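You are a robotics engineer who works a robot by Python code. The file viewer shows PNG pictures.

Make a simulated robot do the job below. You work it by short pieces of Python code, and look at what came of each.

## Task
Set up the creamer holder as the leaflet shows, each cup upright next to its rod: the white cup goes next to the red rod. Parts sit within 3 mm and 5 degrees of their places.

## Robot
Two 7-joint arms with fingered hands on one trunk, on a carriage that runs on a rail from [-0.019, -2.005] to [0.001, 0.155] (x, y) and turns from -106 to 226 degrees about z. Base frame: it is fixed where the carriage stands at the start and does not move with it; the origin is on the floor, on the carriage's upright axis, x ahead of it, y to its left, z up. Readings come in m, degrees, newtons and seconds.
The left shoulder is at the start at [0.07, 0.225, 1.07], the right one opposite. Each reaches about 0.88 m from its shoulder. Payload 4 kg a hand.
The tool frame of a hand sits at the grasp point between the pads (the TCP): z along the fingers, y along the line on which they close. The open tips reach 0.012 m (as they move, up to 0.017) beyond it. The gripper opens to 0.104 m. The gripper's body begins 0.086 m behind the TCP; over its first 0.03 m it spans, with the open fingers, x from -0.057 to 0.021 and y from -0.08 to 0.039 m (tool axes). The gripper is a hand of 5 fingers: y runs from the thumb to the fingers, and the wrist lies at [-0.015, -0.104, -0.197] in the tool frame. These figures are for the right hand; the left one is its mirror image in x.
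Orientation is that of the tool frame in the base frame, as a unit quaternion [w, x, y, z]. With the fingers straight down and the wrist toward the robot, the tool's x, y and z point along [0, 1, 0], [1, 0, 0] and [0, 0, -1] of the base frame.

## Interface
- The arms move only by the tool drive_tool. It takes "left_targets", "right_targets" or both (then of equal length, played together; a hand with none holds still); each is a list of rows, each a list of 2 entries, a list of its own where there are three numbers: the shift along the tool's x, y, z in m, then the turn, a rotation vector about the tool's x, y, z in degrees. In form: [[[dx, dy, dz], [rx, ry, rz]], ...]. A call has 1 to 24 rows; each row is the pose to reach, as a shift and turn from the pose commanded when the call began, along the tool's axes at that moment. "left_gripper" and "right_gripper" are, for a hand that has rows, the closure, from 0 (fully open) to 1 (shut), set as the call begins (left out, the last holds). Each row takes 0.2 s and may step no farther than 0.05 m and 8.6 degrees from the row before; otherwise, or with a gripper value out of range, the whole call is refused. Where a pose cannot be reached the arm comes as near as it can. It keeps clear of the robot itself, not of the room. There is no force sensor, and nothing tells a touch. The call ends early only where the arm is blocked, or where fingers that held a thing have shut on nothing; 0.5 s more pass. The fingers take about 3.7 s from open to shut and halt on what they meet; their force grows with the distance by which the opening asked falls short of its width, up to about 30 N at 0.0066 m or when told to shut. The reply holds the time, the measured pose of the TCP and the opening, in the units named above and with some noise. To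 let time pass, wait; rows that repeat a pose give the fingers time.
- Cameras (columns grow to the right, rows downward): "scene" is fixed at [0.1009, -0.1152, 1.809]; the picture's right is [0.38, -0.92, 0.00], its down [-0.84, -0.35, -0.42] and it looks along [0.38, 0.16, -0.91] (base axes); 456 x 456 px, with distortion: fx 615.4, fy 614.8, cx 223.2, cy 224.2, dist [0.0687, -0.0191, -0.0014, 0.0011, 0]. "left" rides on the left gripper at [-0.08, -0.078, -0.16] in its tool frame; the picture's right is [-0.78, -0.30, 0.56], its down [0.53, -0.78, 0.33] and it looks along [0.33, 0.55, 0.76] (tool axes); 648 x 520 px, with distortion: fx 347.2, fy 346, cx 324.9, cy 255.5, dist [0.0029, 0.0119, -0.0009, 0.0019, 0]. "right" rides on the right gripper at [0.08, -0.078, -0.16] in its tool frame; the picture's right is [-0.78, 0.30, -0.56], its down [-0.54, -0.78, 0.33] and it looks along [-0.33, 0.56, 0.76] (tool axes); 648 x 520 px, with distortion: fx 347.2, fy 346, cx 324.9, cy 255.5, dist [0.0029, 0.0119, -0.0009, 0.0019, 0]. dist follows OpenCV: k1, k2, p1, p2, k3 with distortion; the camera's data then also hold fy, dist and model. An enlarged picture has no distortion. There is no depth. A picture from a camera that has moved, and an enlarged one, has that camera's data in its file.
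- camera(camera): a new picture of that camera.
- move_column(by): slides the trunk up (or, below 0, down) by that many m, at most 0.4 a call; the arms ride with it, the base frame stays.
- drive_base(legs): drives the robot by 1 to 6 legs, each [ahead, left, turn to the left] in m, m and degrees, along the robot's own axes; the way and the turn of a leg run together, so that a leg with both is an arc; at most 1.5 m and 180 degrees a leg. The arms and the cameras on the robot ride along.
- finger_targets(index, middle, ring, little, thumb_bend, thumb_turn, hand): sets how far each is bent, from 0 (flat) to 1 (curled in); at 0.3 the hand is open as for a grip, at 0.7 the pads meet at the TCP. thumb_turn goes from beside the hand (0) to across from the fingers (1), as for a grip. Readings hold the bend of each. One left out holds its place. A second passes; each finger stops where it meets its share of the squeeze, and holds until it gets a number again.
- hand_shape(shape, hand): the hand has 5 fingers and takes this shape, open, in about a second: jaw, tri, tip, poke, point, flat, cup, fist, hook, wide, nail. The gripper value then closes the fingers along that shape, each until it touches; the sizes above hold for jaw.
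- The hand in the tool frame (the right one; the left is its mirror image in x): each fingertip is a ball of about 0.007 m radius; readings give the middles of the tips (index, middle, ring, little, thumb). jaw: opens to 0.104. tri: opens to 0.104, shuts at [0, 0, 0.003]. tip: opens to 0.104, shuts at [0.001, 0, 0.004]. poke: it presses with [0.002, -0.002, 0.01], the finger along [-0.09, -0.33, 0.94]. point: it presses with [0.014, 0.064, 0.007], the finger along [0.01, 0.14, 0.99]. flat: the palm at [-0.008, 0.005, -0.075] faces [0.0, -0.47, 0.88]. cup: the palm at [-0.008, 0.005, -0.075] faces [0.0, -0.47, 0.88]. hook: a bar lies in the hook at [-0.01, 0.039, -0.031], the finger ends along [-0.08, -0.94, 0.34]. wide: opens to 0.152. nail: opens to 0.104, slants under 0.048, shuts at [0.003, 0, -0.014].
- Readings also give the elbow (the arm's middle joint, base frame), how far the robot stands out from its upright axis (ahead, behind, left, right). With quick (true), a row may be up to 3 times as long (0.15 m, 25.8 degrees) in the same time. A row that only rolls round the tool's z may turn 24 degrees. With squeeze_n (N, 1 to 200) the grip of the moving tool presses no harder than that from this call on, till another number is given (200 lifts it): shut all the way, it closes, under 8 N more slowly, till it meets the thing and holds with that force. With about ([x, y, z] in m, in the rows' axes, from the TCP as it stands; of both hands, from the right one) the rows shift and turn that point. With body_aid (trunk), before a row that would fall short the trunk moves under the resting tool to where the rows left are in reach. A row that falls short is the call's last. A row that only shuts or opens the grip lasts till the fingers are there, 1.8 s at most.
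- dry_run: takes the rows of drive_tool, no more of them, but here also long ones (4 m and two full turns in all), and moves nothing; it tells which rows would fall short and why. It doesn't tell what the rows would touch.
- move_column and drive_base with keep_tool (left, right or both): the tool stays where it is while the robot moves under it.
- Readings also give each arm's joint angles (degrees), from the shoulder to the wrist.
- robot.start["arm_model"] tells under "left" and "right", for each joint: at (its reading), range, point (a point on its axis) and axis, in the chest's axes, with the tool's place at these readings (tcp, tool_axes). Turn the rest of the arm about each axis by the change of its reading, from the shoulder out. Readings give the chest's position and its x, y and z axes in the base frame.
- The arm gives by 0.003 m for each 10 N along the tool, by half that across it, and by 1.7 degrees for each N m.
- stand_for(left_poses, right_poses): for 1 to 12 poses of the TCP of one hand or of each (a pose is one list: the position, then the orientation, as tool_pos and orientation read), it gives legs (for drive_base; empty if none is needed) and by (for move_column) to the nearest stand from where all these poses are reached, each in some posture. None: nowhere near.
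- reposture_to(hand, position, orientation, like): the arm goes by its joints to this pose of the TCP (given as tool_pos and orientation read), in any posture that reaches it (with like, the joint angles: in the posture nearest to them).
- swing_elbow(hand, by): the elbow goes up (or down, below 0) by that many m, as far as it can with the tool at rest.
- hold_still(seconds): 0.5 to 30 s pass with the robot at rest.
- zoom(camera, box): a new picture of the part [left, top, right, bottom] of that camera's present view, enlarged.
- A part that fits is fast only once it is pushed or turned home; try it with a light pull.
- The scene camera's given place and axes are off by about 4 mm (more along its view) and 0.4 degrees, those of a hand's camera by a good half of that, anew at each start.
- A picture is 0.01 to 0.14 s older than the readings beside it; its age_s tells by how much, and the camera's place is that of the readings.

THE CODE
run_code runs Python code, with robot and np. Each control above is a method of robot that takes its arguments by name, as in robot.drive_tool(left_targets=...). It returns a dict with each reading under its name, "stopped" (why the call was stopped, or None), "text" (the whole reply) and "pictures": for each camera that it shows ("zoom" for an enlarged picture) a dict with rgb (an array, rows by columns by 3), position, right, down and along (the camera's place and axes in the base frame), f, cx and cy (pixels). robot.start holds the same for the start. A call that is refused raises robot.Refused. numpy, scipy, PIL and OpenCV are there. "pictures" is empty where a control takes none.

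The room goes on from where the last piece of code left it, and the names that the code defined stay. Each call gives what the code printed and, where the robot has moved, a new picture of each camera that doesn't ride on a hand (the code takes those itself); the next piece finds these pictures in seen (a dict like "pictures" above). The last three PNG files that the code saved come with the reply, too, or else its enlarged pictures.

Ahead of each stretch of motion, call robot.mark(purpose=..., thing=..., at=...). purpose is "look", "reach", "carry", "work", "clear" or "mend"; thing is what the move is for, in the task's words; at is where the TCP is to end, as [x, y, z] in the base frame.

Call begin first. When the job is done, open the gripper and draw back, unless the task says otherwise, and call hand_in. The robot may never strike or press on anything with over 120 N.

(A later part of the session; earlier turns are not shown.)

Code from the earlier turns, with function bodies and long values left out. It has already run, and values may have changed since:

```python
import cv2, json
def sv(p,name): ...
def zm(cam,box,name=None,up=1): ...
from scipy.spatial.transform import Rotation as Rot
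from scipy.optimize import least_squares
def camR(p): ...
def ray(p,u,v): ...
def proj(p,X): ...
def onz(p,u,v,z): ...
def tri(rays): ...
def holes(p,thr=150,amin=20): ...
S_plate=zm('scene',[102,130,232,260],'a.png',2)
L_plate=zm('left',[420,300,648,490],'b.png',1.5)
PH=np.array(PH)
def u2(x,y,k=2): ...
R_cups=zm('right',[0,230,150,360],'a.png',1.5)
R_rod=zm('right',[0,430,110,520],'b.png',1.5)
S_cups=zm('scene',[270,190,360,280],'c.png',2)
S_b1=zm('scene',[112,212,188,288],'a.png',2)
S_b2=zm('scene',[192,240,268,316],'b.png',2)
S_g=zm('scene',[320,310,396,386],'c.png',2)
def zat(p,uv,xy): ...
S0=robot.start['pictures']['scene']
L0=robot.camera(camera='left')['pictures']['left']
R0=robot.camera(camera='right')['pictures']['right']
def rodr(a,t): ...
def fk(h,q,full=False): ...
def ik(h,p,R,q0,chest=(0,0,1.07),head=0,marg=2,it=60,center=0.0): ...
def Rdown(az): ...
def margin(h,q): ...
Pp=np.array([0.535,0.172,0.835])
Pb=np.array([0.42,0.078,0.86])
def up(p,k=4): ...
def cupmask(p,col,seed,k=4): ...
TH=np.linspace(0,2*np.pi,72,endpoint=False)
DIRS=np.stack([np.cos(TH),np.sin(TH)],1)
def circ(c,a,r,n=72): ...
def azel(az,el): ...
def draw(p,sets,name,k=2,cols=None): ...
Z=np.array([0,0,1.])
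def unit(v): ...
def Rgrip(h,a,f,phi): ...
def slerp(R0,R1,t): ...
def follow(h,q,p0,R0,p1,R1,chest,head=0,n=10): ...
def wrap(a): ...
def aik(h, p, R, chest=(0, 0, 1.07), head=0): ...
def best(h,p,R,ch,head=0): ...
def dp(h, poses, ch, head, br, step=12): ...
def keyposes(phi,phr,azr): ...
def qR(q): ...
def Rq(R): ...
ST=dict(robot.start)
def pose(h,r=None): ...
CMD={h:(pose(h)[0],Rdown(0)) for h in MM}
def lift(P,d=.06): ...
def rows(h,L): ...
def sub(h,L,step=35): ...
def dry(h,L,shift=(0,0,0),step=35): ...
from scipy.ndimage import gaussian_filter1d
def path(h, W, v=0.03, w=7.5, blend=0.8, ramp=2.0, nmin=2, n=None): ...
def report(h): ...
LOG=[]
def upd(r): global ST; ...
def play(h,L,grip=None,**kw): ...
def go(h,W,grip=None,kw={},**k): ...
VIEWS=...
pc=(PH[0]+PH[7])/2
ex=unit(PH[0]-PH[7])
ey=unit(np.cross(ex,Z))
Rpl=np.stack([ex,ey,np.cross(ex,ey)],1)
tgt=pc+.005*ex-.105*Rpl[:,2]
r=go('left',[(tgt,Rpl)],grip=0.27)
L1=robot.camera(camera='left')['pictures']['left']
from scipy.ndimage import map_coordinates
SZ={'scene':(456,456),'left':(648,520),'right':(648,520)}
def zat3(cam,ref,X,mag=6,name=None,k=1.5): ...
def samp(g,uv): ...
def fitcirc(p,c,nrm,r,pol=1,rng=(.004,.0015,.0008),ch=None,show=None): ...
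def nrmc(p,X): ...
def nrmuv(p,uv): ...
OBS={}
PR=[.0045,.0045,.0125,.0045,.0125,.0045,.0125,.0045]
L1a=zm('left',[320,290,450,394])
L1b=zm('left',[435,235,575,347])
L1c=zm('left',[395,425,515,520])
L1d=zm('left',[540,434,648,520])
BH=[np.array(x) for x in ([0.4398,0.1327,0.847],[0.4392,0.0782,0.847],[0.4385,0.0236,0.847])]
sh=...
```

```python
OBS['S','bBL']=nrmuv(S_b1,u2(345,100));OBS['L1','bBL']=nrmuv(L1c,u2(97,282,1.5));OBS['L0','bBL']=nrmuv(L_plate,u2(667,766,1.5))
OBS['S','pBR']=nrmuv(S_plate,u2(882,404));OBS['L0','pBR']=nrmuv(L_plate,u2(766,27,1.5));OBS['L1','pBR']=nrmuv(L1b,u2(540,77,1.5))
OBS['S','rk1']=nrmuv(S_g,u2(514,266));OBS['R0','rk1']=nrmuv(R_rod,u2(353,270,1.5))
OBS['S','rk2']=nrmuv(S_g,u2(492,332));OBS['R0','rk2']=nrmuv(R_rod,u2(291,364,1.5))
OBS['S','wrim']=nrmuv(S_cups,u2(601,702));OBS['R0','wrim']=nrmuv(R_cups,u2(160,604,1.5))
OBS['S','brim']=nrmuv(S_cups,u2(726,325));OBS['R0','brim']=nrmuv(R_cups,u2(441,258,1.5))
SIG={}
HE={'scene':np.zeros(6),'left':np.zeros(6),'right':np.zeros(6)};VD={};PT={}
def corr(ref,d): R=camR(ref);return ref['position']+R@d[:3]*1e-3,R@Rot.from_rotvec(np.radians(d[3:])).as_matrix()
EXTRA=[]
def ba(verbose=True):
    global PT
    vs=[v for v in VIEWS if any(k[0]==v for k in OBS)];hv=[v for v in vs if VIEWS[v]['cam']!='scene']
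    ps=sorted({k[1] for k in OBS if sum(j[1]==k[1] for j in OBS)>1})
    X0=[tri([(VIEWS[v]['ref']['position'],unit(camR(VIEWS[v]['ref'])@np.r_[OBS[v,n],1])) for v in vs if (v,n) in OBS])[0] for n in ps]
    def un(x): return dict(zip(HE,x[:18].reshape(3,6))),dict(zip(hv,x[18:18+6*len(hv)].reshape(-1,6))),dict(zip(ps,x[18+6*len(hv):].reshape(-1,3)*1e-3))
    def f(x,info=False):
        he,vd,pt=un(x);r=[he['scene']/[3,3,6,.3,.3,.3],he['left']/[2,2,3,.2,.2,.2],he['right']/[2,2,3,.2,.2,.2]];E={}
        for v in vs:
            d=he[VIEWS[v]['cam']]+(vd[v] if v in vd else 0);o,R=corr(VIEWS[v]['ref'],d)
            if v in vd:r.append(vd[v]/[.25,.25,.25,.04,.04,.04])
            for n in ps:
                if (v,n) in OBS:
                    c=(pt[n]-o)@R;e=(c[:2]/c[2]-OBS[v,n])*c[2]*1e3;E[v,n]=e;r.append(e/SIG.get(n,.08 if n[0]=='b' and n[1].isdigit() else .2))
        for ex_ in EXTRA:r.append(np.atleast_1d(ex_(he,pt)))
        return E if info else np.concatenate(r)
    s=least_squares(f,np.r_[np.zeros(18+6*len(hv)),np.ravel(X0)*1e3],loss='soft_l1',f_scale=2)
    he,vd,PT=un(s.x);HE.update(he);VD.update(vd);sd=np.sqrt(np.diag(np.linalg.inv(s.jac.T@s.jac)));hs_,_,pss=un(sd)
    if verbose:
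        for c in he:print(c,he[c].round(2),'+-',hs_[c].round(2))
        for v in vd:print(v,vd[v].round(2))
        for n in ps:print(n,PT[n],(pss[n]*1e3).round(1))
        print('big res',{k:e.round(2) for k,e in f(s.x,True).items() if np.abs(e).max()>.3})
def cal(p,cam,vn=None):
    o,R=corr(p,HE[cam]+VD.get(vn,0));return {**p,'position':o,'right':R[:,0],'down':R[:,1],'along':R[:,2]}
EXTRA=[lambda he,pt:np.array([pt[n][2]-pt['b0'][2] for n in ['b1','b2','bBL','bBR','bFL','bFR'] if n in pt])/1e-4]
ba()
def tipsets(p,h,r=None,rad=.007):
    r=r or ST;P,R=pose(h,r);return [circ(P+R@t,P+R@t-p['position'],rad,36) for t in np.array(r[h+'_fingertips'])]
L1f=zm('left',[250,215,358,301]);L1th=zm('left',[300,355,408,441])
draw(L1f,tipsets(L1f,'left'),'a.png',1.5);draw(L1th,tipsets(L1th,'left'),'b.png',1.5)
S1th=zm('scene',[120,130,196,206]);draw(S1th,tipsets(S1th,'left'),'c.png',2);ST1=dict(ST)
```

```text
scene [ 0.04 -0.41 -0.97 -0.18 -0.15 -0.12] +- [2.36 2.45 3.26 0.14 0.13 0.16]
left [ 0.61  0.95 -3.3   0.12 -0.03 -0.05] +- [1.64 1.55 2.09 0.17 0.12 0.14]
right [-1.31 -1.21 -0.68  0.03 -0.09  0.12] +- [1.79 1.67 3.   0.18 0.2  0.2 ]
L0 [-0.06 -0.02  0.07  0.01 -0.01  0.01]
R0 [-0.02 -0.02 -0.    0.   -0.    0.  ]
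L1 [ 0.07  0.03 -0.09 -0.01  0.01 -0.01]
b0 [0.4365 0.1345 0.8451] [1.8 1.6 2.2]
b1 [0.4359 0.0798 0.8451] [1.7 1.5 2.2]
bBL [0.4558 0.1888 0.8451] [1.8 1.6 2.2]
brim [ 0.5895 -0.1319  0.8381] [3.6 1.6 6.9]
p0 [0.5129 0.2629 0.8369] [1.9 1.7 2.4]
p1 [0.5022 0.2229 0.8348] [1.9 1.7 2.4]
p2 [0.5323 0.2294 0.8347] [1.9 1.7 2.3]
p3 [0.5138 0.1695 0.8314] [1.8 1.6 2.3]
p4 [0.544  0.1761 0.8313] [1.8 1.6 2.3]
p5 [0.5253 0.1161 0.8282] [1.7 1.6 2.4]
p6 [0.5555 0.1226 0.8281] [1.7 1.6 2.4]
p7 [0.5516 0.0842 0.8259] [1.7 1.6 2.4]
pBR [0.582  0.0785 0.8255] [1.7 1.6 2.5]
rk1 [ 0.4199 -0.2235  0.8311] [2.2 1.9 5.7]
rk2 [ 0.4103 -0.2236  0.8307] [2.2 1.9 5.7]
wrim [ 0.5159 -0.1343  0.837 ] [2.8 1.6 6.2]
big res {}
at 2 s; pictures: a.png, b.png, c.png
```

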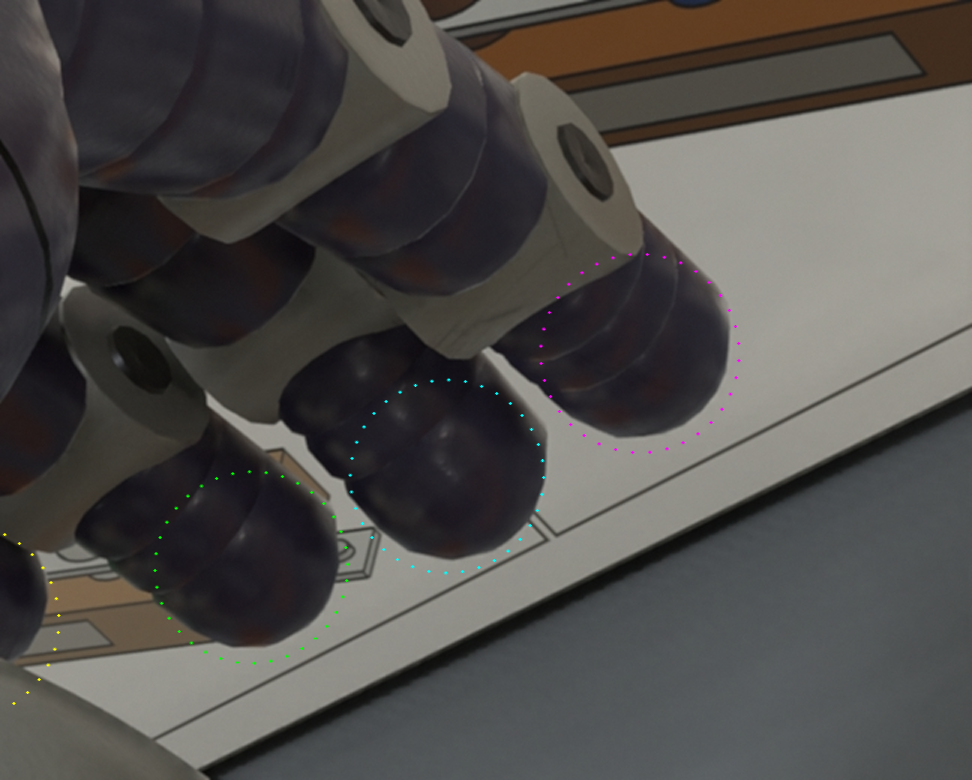

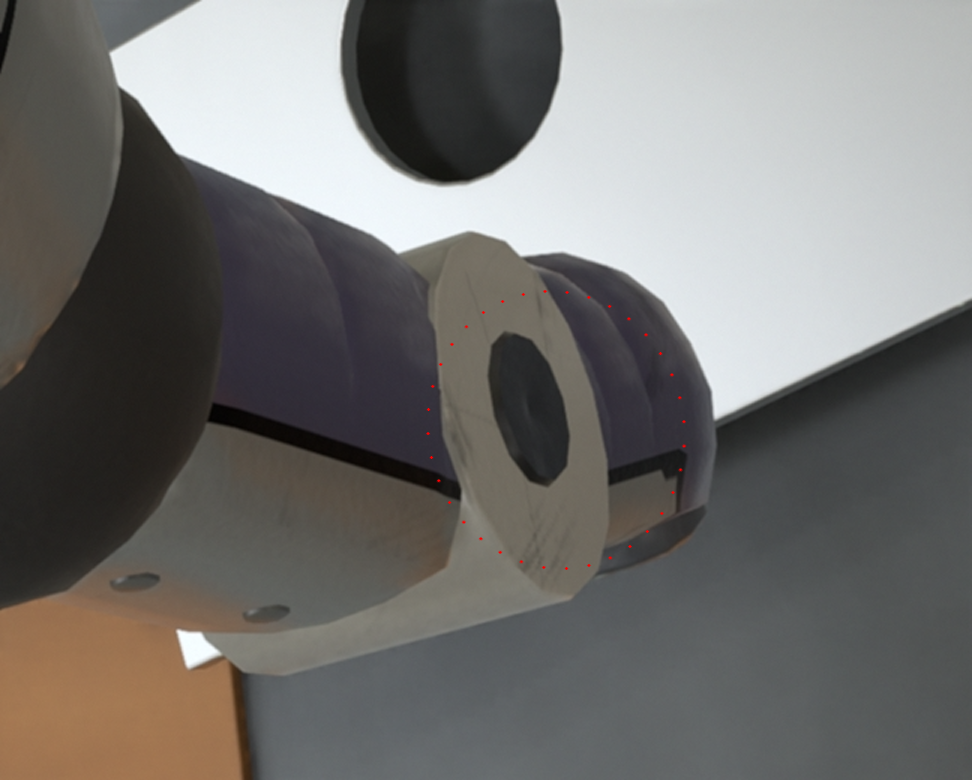

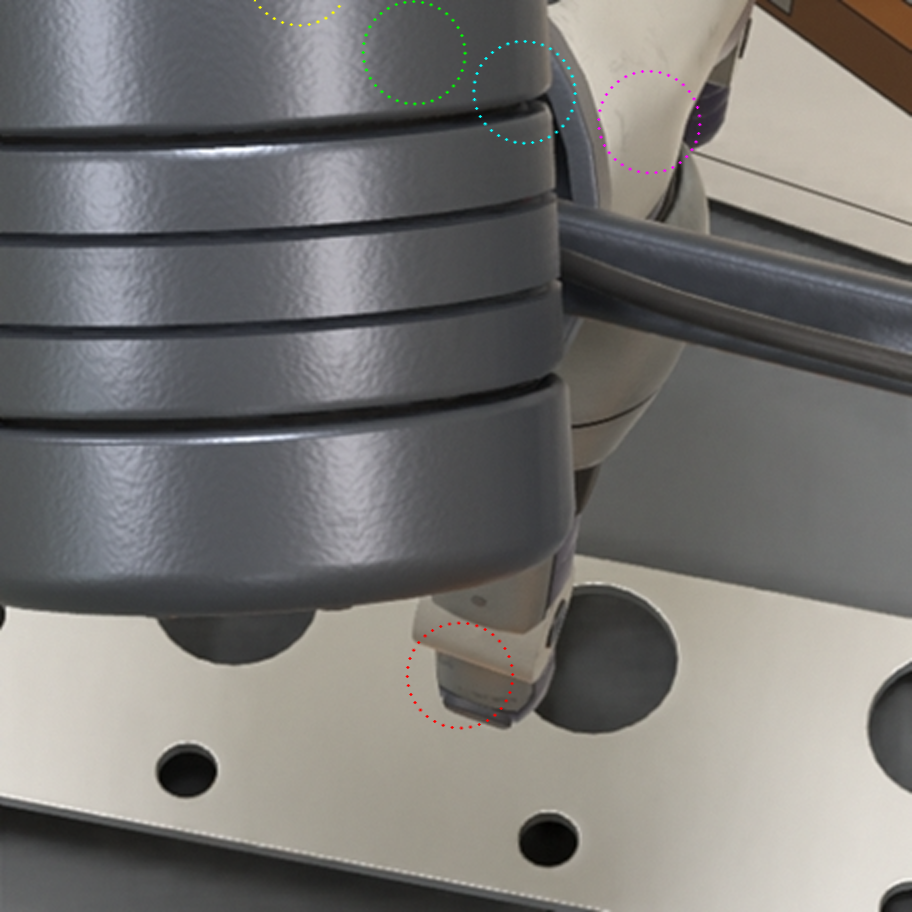

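```python
def known(vn,X,obs,sig):
    def f(he,pt):
        o,R=corr(VIEWS[vn]['ref'],he[VIEWS[vn]['cam']]);c=(X-o)@R;return (c[:2]/c[2]-obs)*c[2]*1e3/sig
    return f
P,R=pose('left',ST1);T=P+np.array(ST1['left_fingertips'])@R.T
EXTRA=EXTRA[:1]+[known('L1',T[i],nrmuv(L1f,u2(*uv,1.5)),.6) for i,uv in enumerate([(632,342),(448,460),(243,551)])]+[known('S',T[4],nrmuv(S1th,u2(492,668)),.8)]
OBS.pop(('L1','p2'));OBS.pop(('L1','p4'))
ba()
Sc=lambda p:cal(p,'scene')
print(zat(cal(L1c,'left','L1'),u2(214,246,1.5),PT['bBL']))
S_rk=zm('scene',[25,150,135,260])
b=onz(Sc(S_rk),*u2(417,828),.8235);print(b,zat(Sc(S_rk),u2(404,811),b))
```

```text
scene [-0.78 -1.91  0.79 -0.23 -0.17 -0.11] +- [2.29 2.51 2.84 0.14 0.13 0.15]
left [ 0.55  1.25 -1.23  0.09 -0.07  0.01] +- [0.63 0.64 1.63 0.15 0.13 0.12]
right [-2.31 -1.56 -0.99  0.03 -0.15  0.17] +- [1.84 1.57 3.03 0.17 0.2  0.21]
L0 [-0.11  0.01  0.04  0.01 -0.01  0.01]
R0 [-0.03 -0.02 -0.01  0.   -0.01  0.01]
L1 [ 0.03 -0.04 -0.06  0.    0.   -0.01]
b0 [0.4371 0.136  0.8437] [0.9 1.  1.5]
b1 [0.4365 0.0814 0.8437] [0.9 0.9 1.5]
bBL [0.4565 0.1903 0.8437] [0.9 1.  1.5]
brim [ 0.5891 -0.1303  0.8386] [3.5 1.2 6.6]
p0 [0.5136 0.2644 0.8353] [0.9 1.1 1.7]
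p1 [0.5029 0.2245 0.8333] [0.9 1.  1.7]
p2 [0.533 0.231 0.833] [0.9 1.  1.7]
p3 [0.5144 0.1711 0.83  ] [0.9 1.  1.6]
p4 [0.5446 0.1776 0.8298] [0.9 1.  1.7]
p5 [0.526  0.1177 0.8267] [0.9 1.  1.7]
p6 [0.5561 0.1242 0.8266] [0.9 1.  1.7]
p7 [0.5522 0.0857 0.8244] [0.9 0.9 1.8]
pBR [0.5826 0.08   0.8239] [1.  0.9 1.8]
rk1 [ 0.4197 -0.2217  0.8321] [2.  1.6 5.6]
rk2 [ 0.4101 -0.2218  0.8317] [2.  1.6 5.6]
wrim [ 0.5156 -0.1327  0.8378] [2.7 1.2 6. ]
big res {}
[0.4565 0.1903 0.8208]
[0.3703 0.2756 0.8235] [0.3699 0.2759 0.8336]
at 2 s; pictures: 078_zoom.png
```

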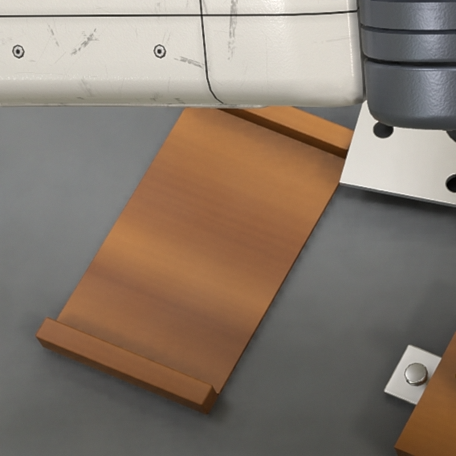

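```python
zt=0.8215
pc=(PT['p0']+PT['p7'])/2;ex=unit(PT['p0']-PT['p7']);az=np.degrees(np.arctan2(-ex[0],ex[1]));print(pc,az)
g=pc+.008*ex;g[2]=0.8335;Rg=Rdown(az)
robot.mark(purpose='reach',thing='plate',at=g.tolist())
go('left',[(g+[0,0,.02],Rg),(g,Rg,.01)])
def view(h,vn,name=None):
    p=robot.camera(camera=h)['pictures'][h];VIEWS[vn]=dict(cam=h,ref=p,tool=pose(h),st=dict(ST))
    if name: sv(p,name)
    return p
L2=view('left','L2','a.png')
L2a=zm('left',[250,220,450,420],'b.png',1.5)
L2b=zm('left',[370,200,540,360],'c.png',1.5)
```

```text
[0.5329 0.1751 0.8299] 12.196473244334896
left t 4.4 stopped: None | pos [0.5309 0.1818 0.8344] err mm [-0.3 -1.1  0.9] deg [-0.11  0.23 -0.02] gap 0.0765 
  q [74.5, 49.0, -78.9, 120.6, 44.6, -89.1, 81.3] elbow [0.3024, 0.4676, 1.0086] chest [-0.001, -0.0, 1.0691] 
  bend [0.41, 0.41, 0.41, 0.41, 0.41, 0.99] tips [[-0.0066, 0.0446, 0.0041], [0.0112, 0.0454, 0.0041], [0.0268, 0.0457, 0.0], [0.0428, 0.0461, -0.0139], [0.0005, -0.0458, 0.0027]]
at 4 s; pictures: scene, a.png, b.png, c.png
```

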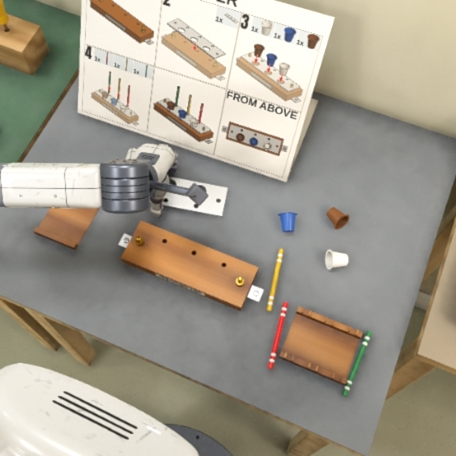

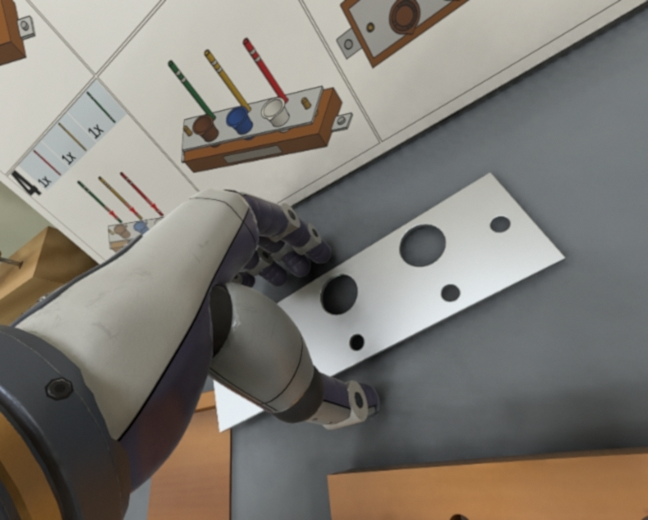

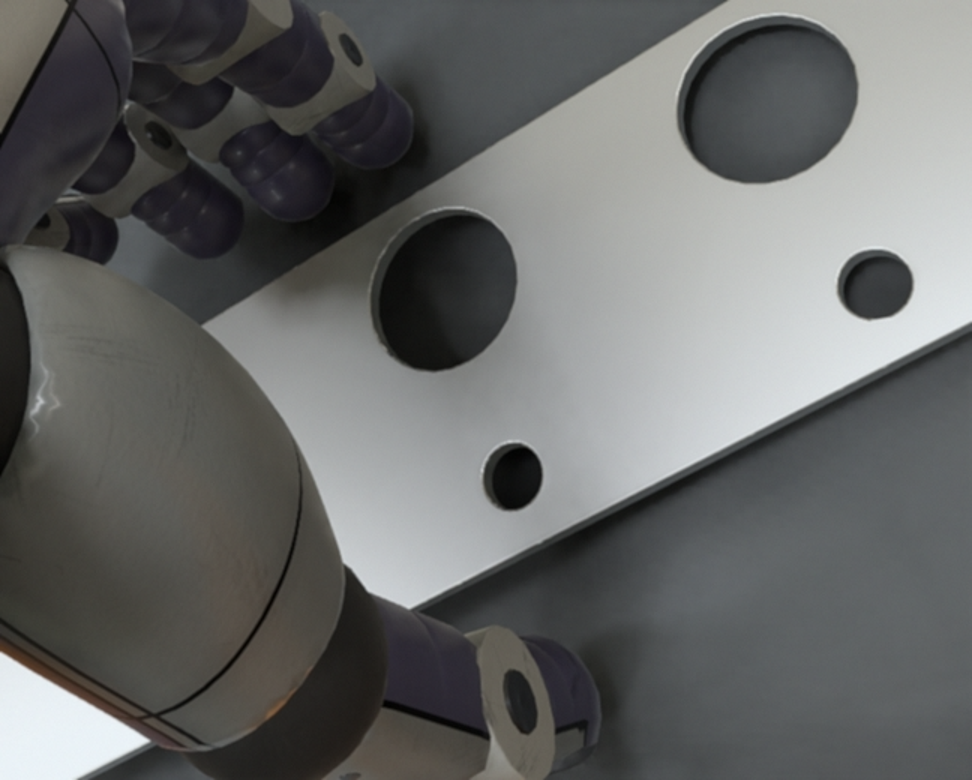

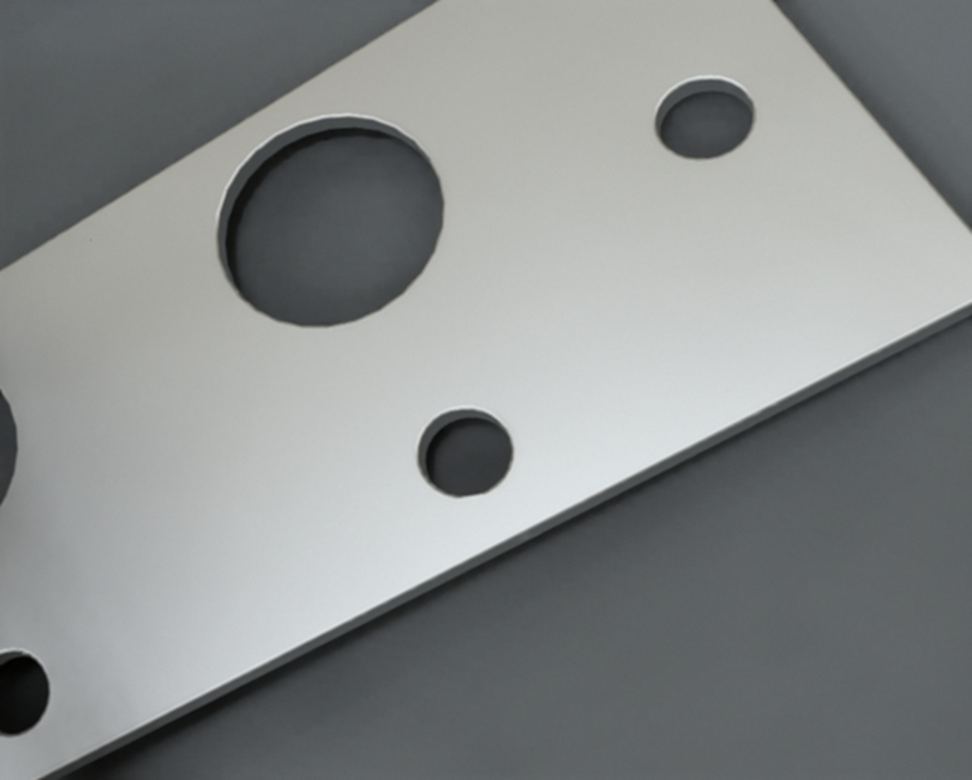

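```python
npl=unit(np.cross(PT['p4']-PT['p3'],PT['p0']-PT['p7']));print(npl)
for p,ids,nm in [(L2a,[3,4],'a.png'),(L2b,[5,6,7],'b.png')]:
    sh=[];p=cal(p,'left')
    for i in ids:
        c,r_,e,n=fitcirc(p,PT[f'p{i}'],npl,PR[i],show=sh,rng=(.0015,.0008,.0006));OBS['L2',f'p{i}']=nrmc(p,c);print(i,(c-PT[f'p{i}'])*1e3,round(r_*1e3,2),round(e,3),n)
    draw(p,sh,nm,1.5)
ba()
```

```text
[ 0.0198 -0.0569  0.9982]
3 [-0.4465  0.234   0.0222] 4.5 0.03 72
4 [-0.6969  0.192   0.0248] 12.47 0.031 69
5 [-0.622   0.7358  0.0543] 4.58 0.028 72
6 [-0.8416  0.6475  0.0536] 12.52 0.044 72
7 [-0.8278  1.0206  0.0746] 4.45 0.019 72
scene [ 0.33 -2.13 -1.31 -0.27 -0.25 -0.06] +- [2.23 2.52 2.53 0.13 0.12 0.15]
left [ 1.11  1.11 -1.24  0.06 -0.19  0.1 ] +- [0.54 0.57 1.6  0.13 0.11 0.11]
right [-2.19 -1.28 -0.92  0.02 -0.14  0.16] +- [1.79 1.52 3.01 0.17 0.2  0.2 ]
L0 [-0.16  0.02  0.03  0.   -0.02  0.01]
R0 [-0.03 -0.02 -0.01  0.   -0.01  0.01]
L1 [ 0.04  0.1   0.08 -0.01  0.   -0.  ]
L2 [ 0.08 -0.18 -0.13  0.01  0.01 -0.01]
b0 [0.4368 0.1367 0.8425] [0.8 0.9 1.4]
b1 [0.4362 0.0818 0.8425] [0.8 0.9 1.4]
bBL [0.4563 0.1912 0.8426] [0.8 0.9 1.4]
brim [ 0.5891 -0.1305  0.8371] [3.5 1.1 6.6]
p0 [0.5137 0.2656 0.8339] [0.9 1.  1.6]
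p1 [0.5029 0.2255 0.8318] [0.8 0.9 1.5]
p2 [0.5332 0.2321 0.8315] [0.9 0.9 1.5]
p3 [0.5145 0.1719 0.8285] [0.8 0.9 1.4]
p4 [0.5448 0.1785 0.8281] [0.8 0.9 1.4]
p5 [0.5261 0.1184 0.825 ] [0.9 0.9 1.5]
p6 [0.5563 0.1249 0.8248] [0.9 0.9 1.5]
p7 [0.5524 0.0863 0.8225] [0.9 0.9 1.5]
pBR [0.583  0.0806 0.8221] [0.9 0.9 1.6]
rk1 [ 0.4193 -0.2222  0.8306] [2.  1.5 5.5]
rk2 [ 0.4097 -0.2223  0.8302] [1.9 1.5 5.5]
wrim [ 0.5154 -0.133   0.8363] [2.7 1.1 5.9]
big res {}
at 4 s; pictures: a.png, b.png
```

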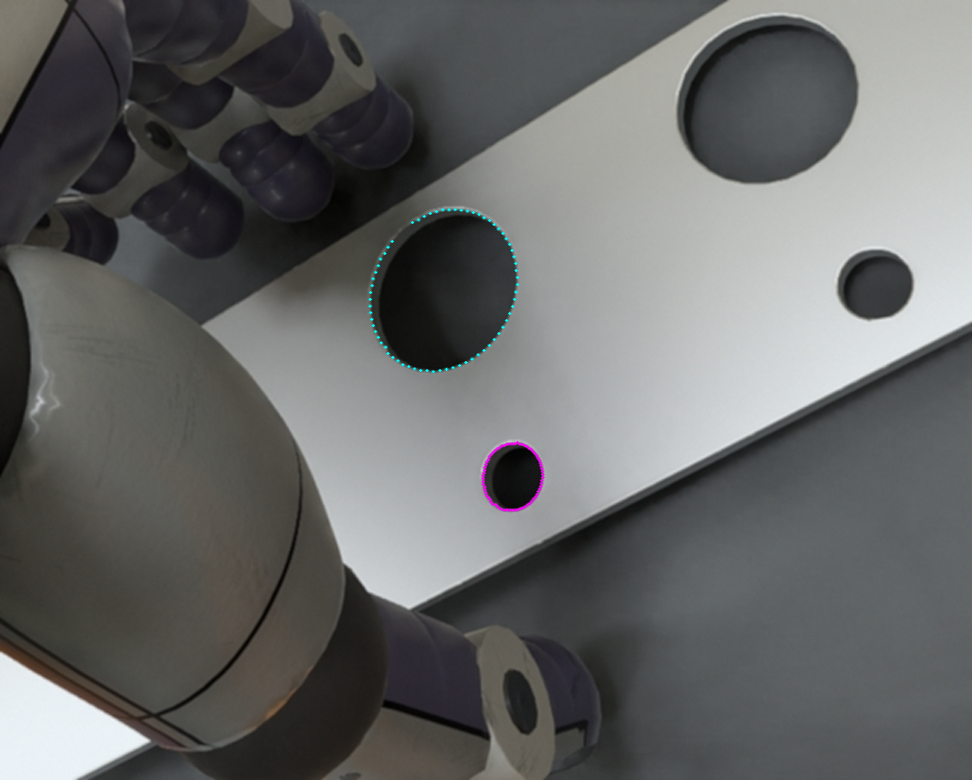

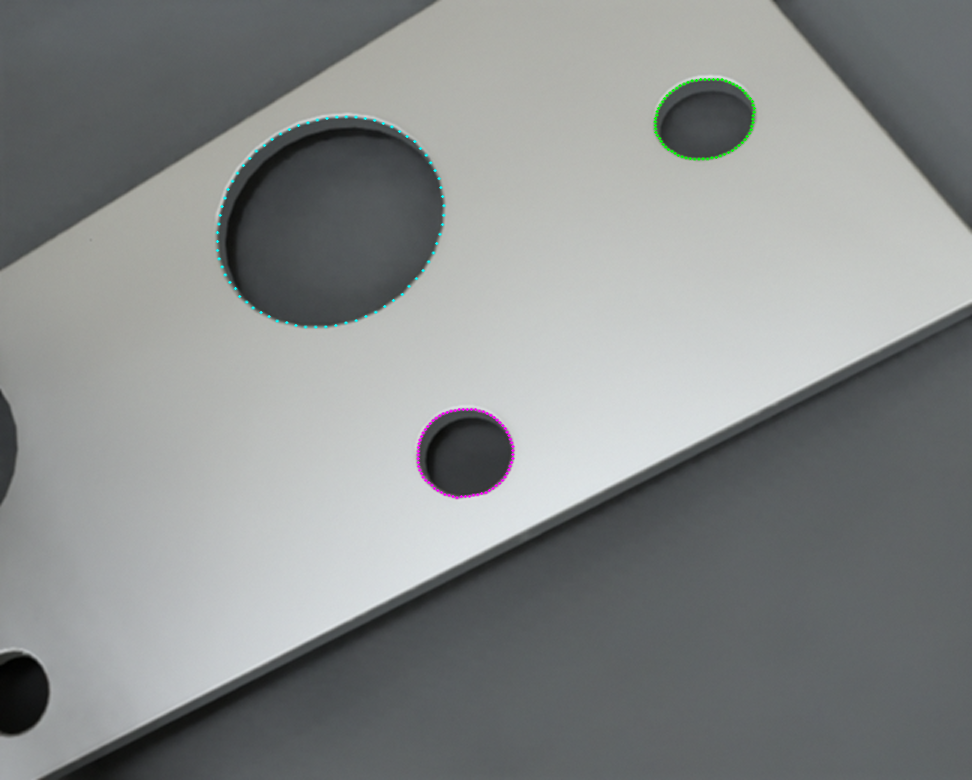

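```python
g2=g+[0,0,-.0024]
play('left',[(g2,Rg)])
play('left',[(g2,Rg)],grip=1.0,squeeze_n=14)
L3=view('left','L3','a.png')
L3a=zm('left',[250,220,450,420],'b.png',1.5)
```

```text
left t 5.0 stopped: None | pos [0.5304 0.1818 0.8322] err mm [-0.8 -1.1  1.1] deg [-0.11  0.23 -0.02] gap 0.0765 
  q [74.2, 49.1, -78.9, 120.6, 44.3, -88.9, 81.3] elbow [0.2995, 0.4705, 1.0096] chest [-0.0011, -0.0001, 1.0691] 
  bend [0.41, 0.41, 0.41, 0.41, 0.41, 0.99] tips [[-0.0066, 0.0446, 0.0041], [0.0112, 0.0454, 0.0041], [0.0268, 0.0457, 0.0], [0.0428, 0.0461, -0.0139], [0.0005, -0.0458, 0.0027]]
left t 7.0 stopped: None | pos [0.5305 0.1819 0.8318] err mm [-0.7 -1.   0.7] deg [ 0.    0.   -0.02] gap 0.0518 
  q [74.2, 49.2, -79.0, 120.7, 44.0, -88.9, 81.4] elbow [0.2984, 0.4655, 1.0092] chest [-0.0011, -0.0001, 1.0691] 
  bend [0.5, 0.5, 0.5, 0.55, 0.5, 1.0] tips [[-0.0067, 0.0334, 0.0038], [0.0112, 0.0335, 0.0042], [0.0279, 0.0335, 0.0002], [0.0421, 0.0291, -0.0122], [-0.001, -0.0344, 0.003]]
at 7 s; pictures: scene, a.png, b.png
```

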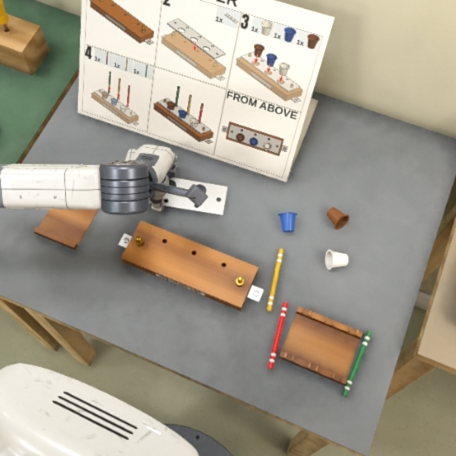

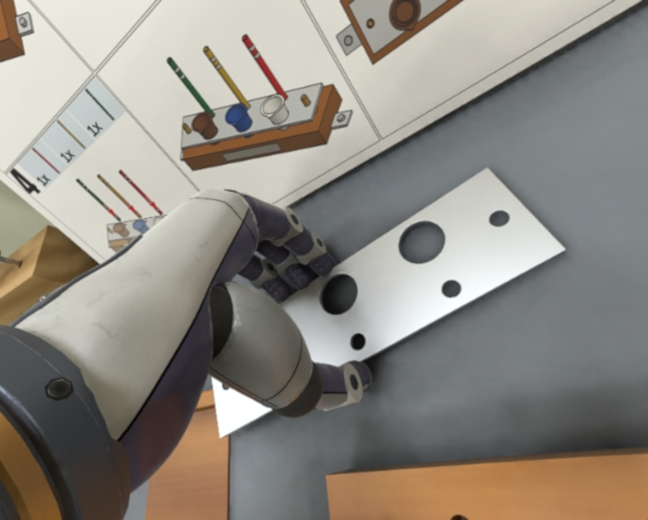

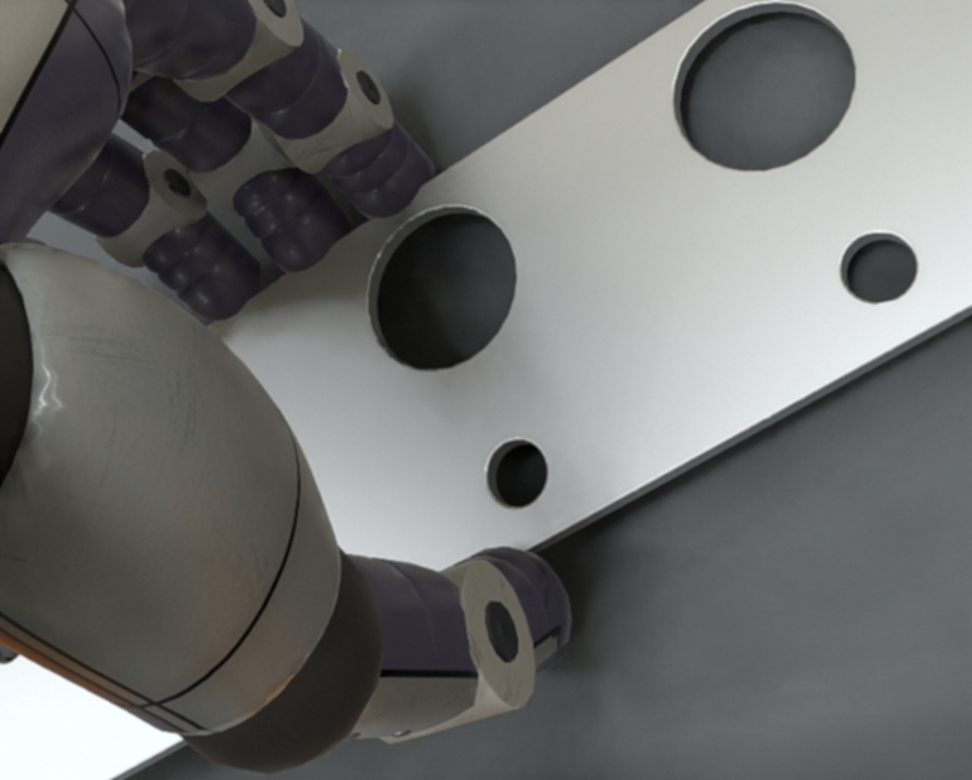

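```python
robot.mark(purpose='carry',thing='plate',at=[0.418,0.075,0.856])
go('left',[(g2+[0,0,.012],Rg,.008),(g2+[-.004,0,.05],Rg,.02)],blend=.5)
L4=view('left','L4','a.png')
L4a=zm('left',[250,220,450,420],'b.png',1.5)
```

```text
left t 8.6 stopped: None | pos [0.5281 0.1825 0.8812] err mm [ 0.9 -0.4  0.1] deg [ 0.07  0.09 -0.02] gap 0.0514 
  q [78.6, 48.9, -74.8, 121.8, 50.3, -93.9, 79.5] elbow [0.3054, 0.4678, 1.0257] chest [-0.0009, -0.0001, 1.069] 
  bend [0.5, 0.5, 0.5, 0.55, 0.51, 1.0] tips [[-0.0065, 0.0328, 0.0053], [0.0112, 0.0335, 0.0042], [0.0279, 0.0335, 0.0002], [0.0421, 0.0291, -0.0122], [-0.001, -0.0344, 0.003]]
at 9 s; pictures: scene, a.png, b.png
```

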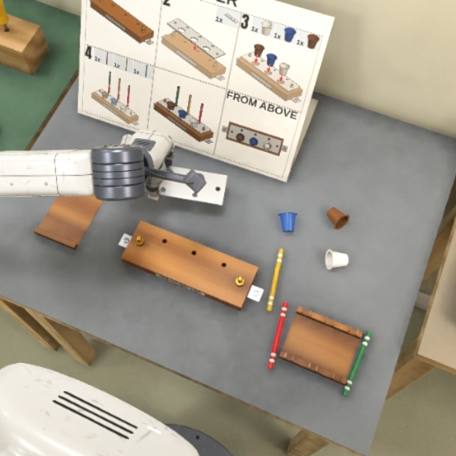

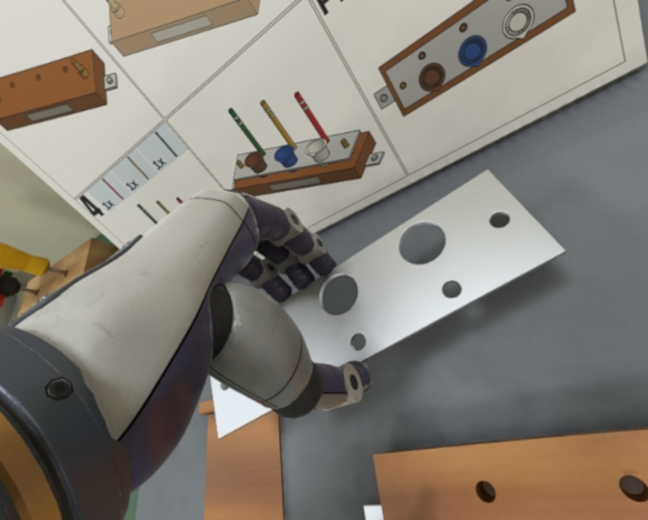

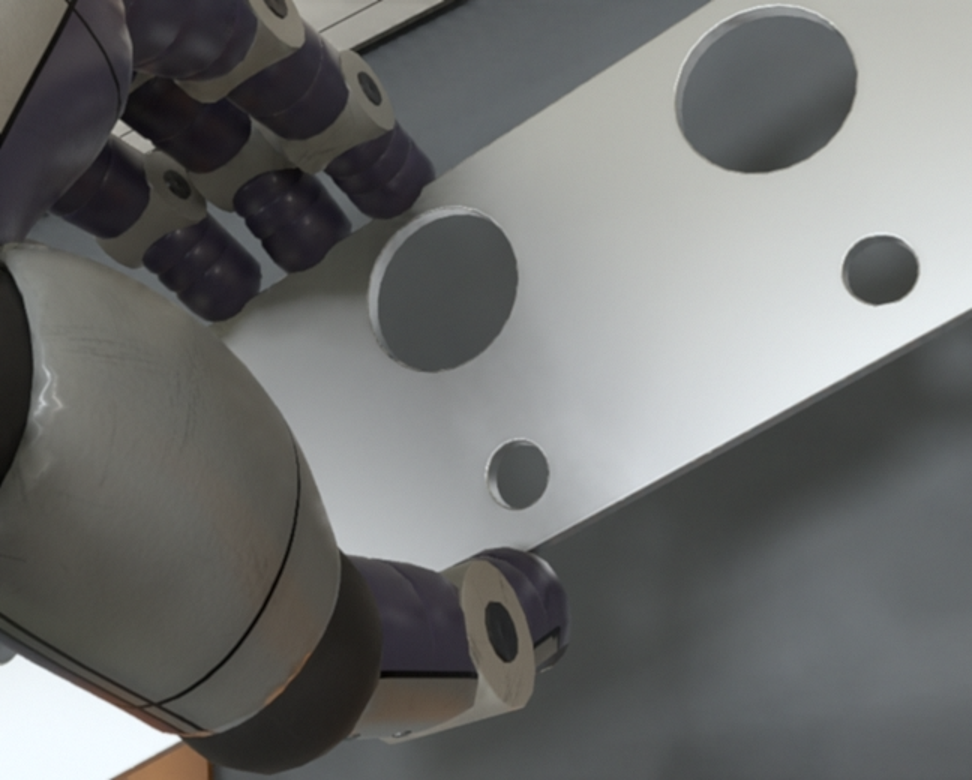

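```python
pc=(PT['p0']+PT['p7'])/2;eyp=unit(PT['p7']-PT['p0']);exq=PT['p1']+PT['p3']+PT['p5']-PT['p2']-PT['p4']-PT['p6'];exq=unit(exq-(exq@eyp)*eyp);Rp0=np.stack([exq,eyp,np.cross(exq,eyp)],1)
for n in [f'p{i}' for i in range(8)]+['pBR']:print(n,Rp0.T@(PT[n]-pc)*1e3)
def platemodel(Lh=.105,Wh=.0285,pin=.092,pit=.055,xs=.0185,xb=-.0125):
    P=[];N=[]
    for (x,y,r,n) in [(0,-pin,.0045,24),(0,pin,.0045,24)]+[(xs,k*pit,.0046,24) for k in(-1,0,1)]+[(xb,k*pit,.0125,48) for k in(-1,0,1)]:
        for t in np.linspace(0,2*np.pi,n,endpoint=False):
            d=np.array([np.cos(t),np.sin(t),0]);P.append(np.array([x,y,0])+r*d);N.append(-d)
    for s in(-1,1):
        for y in np.linspace(-Lh+.003,Lh-.003,60):P.append([s*Wh,y,0]);N.append([s,0,0])
        for x in np.linspace(-Wh+.003,Wh-.003,20):P.append([x,s*Lh,0]);N.append([0,s,0])
    return np.array(P,float),np.array(N,float)
PM=platemodel()
def edgefit(pics,model,t,R,rng=(.003,.0015,.0007,.0005),thr=4,free=6,faronly=True,chan=(0,0,1)):
    P,N=model;G=[cv2.GaussianBlur(p['rgb'].astype(float)@np.array(chan,float),(0,0),.7) for p in pics]
    for w in rng:
        O=[]
        for p,g in zip(pics,G):
            W=t+P@R.T;Nw=N@R.T;s=np.linspace(-w,w,61);Q=W[:,None]+Nw[:,None]*s[None,:,None];uv=proj(p,Q.reshape(-1,3)).reshape(len(P),-1,2)
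            I=samp(g,uv);px=np.linalg.norm(uv[:,1]-uv[:,0],axis=1);D=np.nan_to_num(-gaussian_filter1d(I,1.5,axis=1,order=1,mode='nearest'))/px[:,None];j=D.argmax(1)
            ok=(D.max(1)>thr)&(j>1)&(j<59)&~np.isnan(I).any(1)
            if faronly and w<.001: ok&=((W-p['position'])*Nw).sum(1)/np.linalg.norm(W-p['position'],axis=1)>-.05
            E=Q[np.arange(len(P)),j][ok];d=E-p['position'];d/=np.linalg.norm(d,axis=1)[:,None];Tn=np.cross(Nw[ok],R[:,2]);n=np.cross(d,Tn);n/=np.linalg.norm(n,axis=1)[:,None]
            O.append((P[ok],E,n))
        A,E,n=[np.concatenate(x) for x in zip(*O)]
        f=lambda x:np.r_[((t+x[:3]*1e-3+A@(Rot.from_rotvec(x[3:]*.01).as_matrix()@R).T-E)*n).sum(1)*1e3,x*.01]
        s=least_squares(f,np.zeros(6),loss='cauchy',f_scale=w*200)
        t=t+s.x[:3]*1e-3;R=Rot.from_rotvec(s.x[3:]*.01).as_matrix()@R
    print('edgefit n',[len(o[0]) for o in O],'med',np.median(np.abs(s.fun)).round(3));return t,R
L4b=zm('left',[380,160,575,316]);L4c=zm('left',[195,365,303,451]);L4d=zm('left',[365,420,510,520]);L4e=zm('left',[540,434,648,520])
P2,R2=VIEWS['L2']['tool'];P4,R4=pose('left')
t0=P4+R4@R2.T@(pc-P2)+[0,0,.0025];Ri=rodr(Z,np.radians(1.5))@R4@R2.T@Rp0
pics=[cal(p,'left') for p in (L4a,L4b,L4c)]
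tp,Rp=edgefit(pics,PM,t0,Ri)
tin,Rin=R4.T@(tp-P4),R4.T@Rp;print(tin,'\n',Rin)
draw(pics[0],[tp+PM[0]@Rp.T],'a.png',1.5);draw(pics[1],[tp+PM[0]@Rp.T],'b.png',1.5)
for p,i in [(L4d,0),(L4e,1)]:
    p=cal(p,'left');c,r_,e,n=fitcirc(p,PT[f'b{i}'],Z,.0042,ch=[1,0,0],rng=(.0015,.0008));OBS['L4',f'b{i}']=nrmc(p,c);print(c,r_,e,n)
```

```text
p0 [ -0.     -91.9067   0.    ]
p1 [ 19.0135 -54.9282   0.0443]
p2 [-11.9813 -54.8958   0.026 ]
p3 [19.0154 -0.0058  0.1491]
p4 [-11.9996   0.039    0.0607]
p5 [19.0136 54.9206  0.0633]
p6 [-11.9676  54.9519   0.17  ]
p7 [ 0.     91.9067  0.    ]
pBR [-28.63   103.9707   0.5857]
edgefit n [103, 67, 21] med 0.142
[-0.008  -0.0017  0.0042] 
 [[-0.0239 -0.9977 -0.0632]
 [-0.9994  0.0254 -0.023 ]
 [ 0.0246  0.0626 -0.9977]]
[0.437  0.1361 0.8425] 0.004238494647675255 0.004580282512645084 72
[0.4365 0.0817 0.8425] 0.004249856639529301 0.0028855963435661103 72
at 9 s; pictures: a.png, b.png
```

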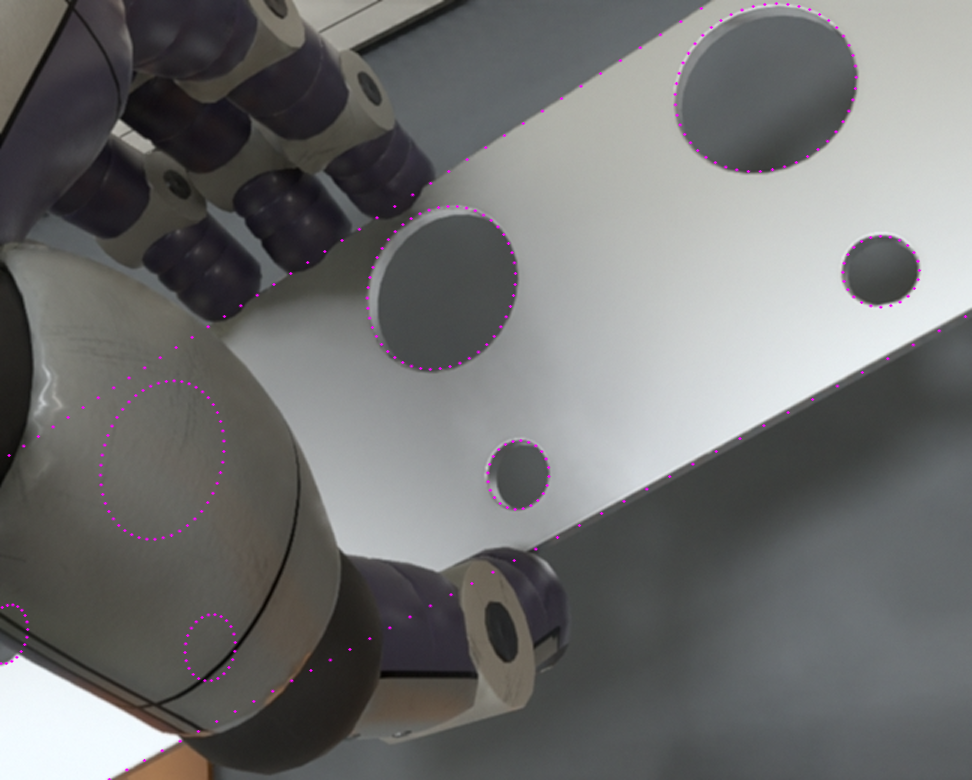

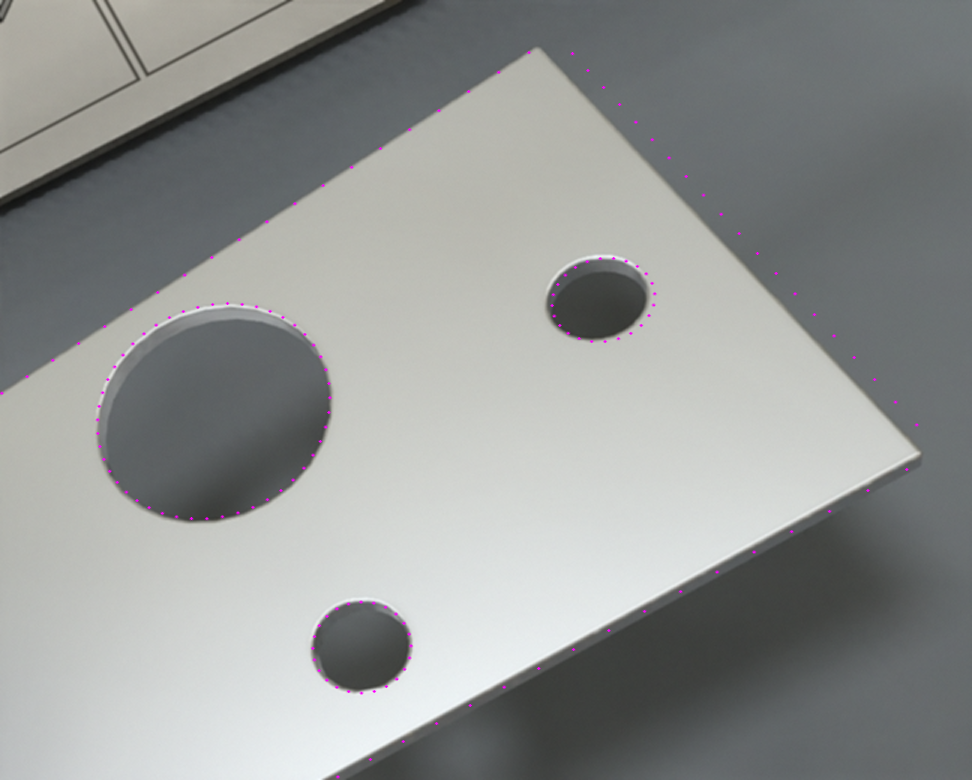

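```python
PM=platemodel(.104,.028,.092,.055,.019,-.012)
EXTRA.append(lambda he,pt:np.array([np.linalg.norm(pt['p0']-pt['p7'])-.184,np.linalg.norm(pt['b0']-pt['b1'])-.055])/1e-4)
ba(False)
pics=[cal(p,'left') for p in (L4a,L4b,L4c)]
tp,Rp=edgefit(pics,PM,tp,Rp)
tin,Rin=R4.T@(tp-P4),R4.T@Rp;print(tin,'\n',Rin)
def holder():
    zb=PT['b0'][2];S=Sc(S0);B=[]
    for i in range(3):
        if f'b{i}' in PT:B.append(PT[f'b{i}']);continue
        d=camR(S)@np.r_[OBS['S',f'b{i}'],1];B.append(S['position']+d*(zb-S['position'][2])/d[2])
    ey=B[0]-B[2];ey[2]=0;print('pitch',np.linalg.norm(ey)/2);ey=unit(ey);ex=np.cross(ey,Z)
    return np.mean(B,0)-.019*ex,np.stack([ex,ey,Z],1)
HC,HR=holder();print(HC,np.degrees(np.arctan2(HR[1,0],HR[0,0])))
for p,uv,s in [(S_b1,(319,303),1),(S_b2,(577,460),-1)]: print('pin',HR.T@(zat(Sc(p),u2(*uv),HC+s*.092*HR[:,1])-HC))
for p,uv,s in [(S_b1,(332,346),1),(S_b2,(574,496),-1)]: print('collar',HR.T@(zat(Sc(p),u2(*uv),HC+s*.092*HR[:,1])-HC))
def toolfor(t,R,tin,Rin): Rt=R@Rin.T;return t-Rt@tin,Rt
hov=toolfor(HC+[0,0,.040],HR,tin,Rin);print(hov)
W=[(np.array([.50,.16,.905]),Rdown(-30)),(np.array([.46,.12,.91]),Rdown(-95)),(hov[0]+[.003,.003,.018],slerp(Rdown(-95),hov[1],.9)),(hov[0],hov[1],.015)]
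L=path('left',W,w=8.2);print(len(L))
print(dry('left',[w[:2] for w in W]+[lift(hov,-.032)]))
```

```text
edgefit n [101, 87, 17] med 0.128
[-0.0078 -0.0013  0.0042] 
 [[-0.032  -0.9965 -0.0774]
 [-0.9989  0.0347 -0.0328]
 [ 0.0354  0.0763 -0.9965]]
pitch 0.0549415033466278
[0.4172 0.0818 0.8418] -0.5785573590672424
pin [0.0002 0.0918 0.0234]
pin [ 0.     -0.0921  0.0233]
collar [0.0001 0.0919 0.008 ]
collar [ 0.     -0.092   0.0085]
(array([0.4154, 0.0738, 0.8854]), array([[-0.0421, -0.9985,  0.0362],
       [-0.9961,  0.0448,  0.0759],
       [-0.0774, -0.0328, -0.9965]]))
28
[9 rows] every row is in reach
at 9 s; pictures: scene
```

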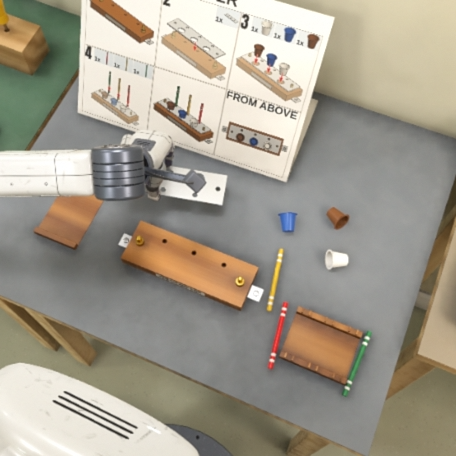

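```python
Rin=Rot.from_matrix(np.array([[-0.027,-0.9977,-0.0632],[-0.9994,0.0285,-0.023],[0.0246,0.0626,-0.9977]])).as_matrix()
hov=toolfor(HC+[0,0,.036],HR,tin,Rin)
def bez(Ps,t):
    Ps=[np.array(p,float) for p in Ps]
    while len(Ps)>1: Ps=[a+(b-a)*t for a,b in zip(Ps[:-1],Ps[1:])]
    return Ps[0]
az1=np.degrees(np.arctan2(hov[1][1,1],hov[1][0,1]))-360;p0=CMD['left'][0];dR=Rdown(az1).T@hov[1]
L=[(bez([p0,p0+[-.03,-.02,.05],hov[0]+[0,0,.05],hov[0]],t),Rdown(az+(az1-az)*t)@slerp(np.eye(3),dR,min(1,2*t))) for t in np.arange(1,25)/24]
print(az1,[round(float((p+R@(tin+Rin@np.array([0,.104,0])))[2]),3) for p,R in L])
play('left',L)
L5=view('left','L5','a.png')
S5=zm('scene',[105,190,275,330],'b.png',2)
```

```text
-182.21184464268111 [0.877, 0.883, 0.889, 0.894, 0.898, 0.902, 0.906, 0.909, 0.911, 0.913, 0.914, 0.915, 0.915, 0.914, 0.913, 0.911, 0.909, 0.906, 0.903, 0.899, 0.894, 0.889, 0.884, 0.878]
left t 13.8 stopped: None | pos [0.4166 0.0747 0.882 ] err mm [1.1 0.9 0.5] deg [-0.04 -0.08  0.14] gap 0.051 
  q [91.5, 22.9, -90.1, 93.8, 124.5, -105.2, -105.4] elbow [0.3894, 0.34, 1.077] chest [-0.0007, -0.0001, 1.0694] 
  bend [0.5, 0.5, 0.5, 0.55, 0.51, 1.0] tips [[-0.0043, 0.0332, 0.0045], [0.0106, 0.0324, 0.0045], [0.0272, 0.0332, 0.0], [0.0421, 0.0291, -0.0122], [0.0001, -0.0338, 0.003]]
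at 14 s; pictures: scene, a.png, b.png
```

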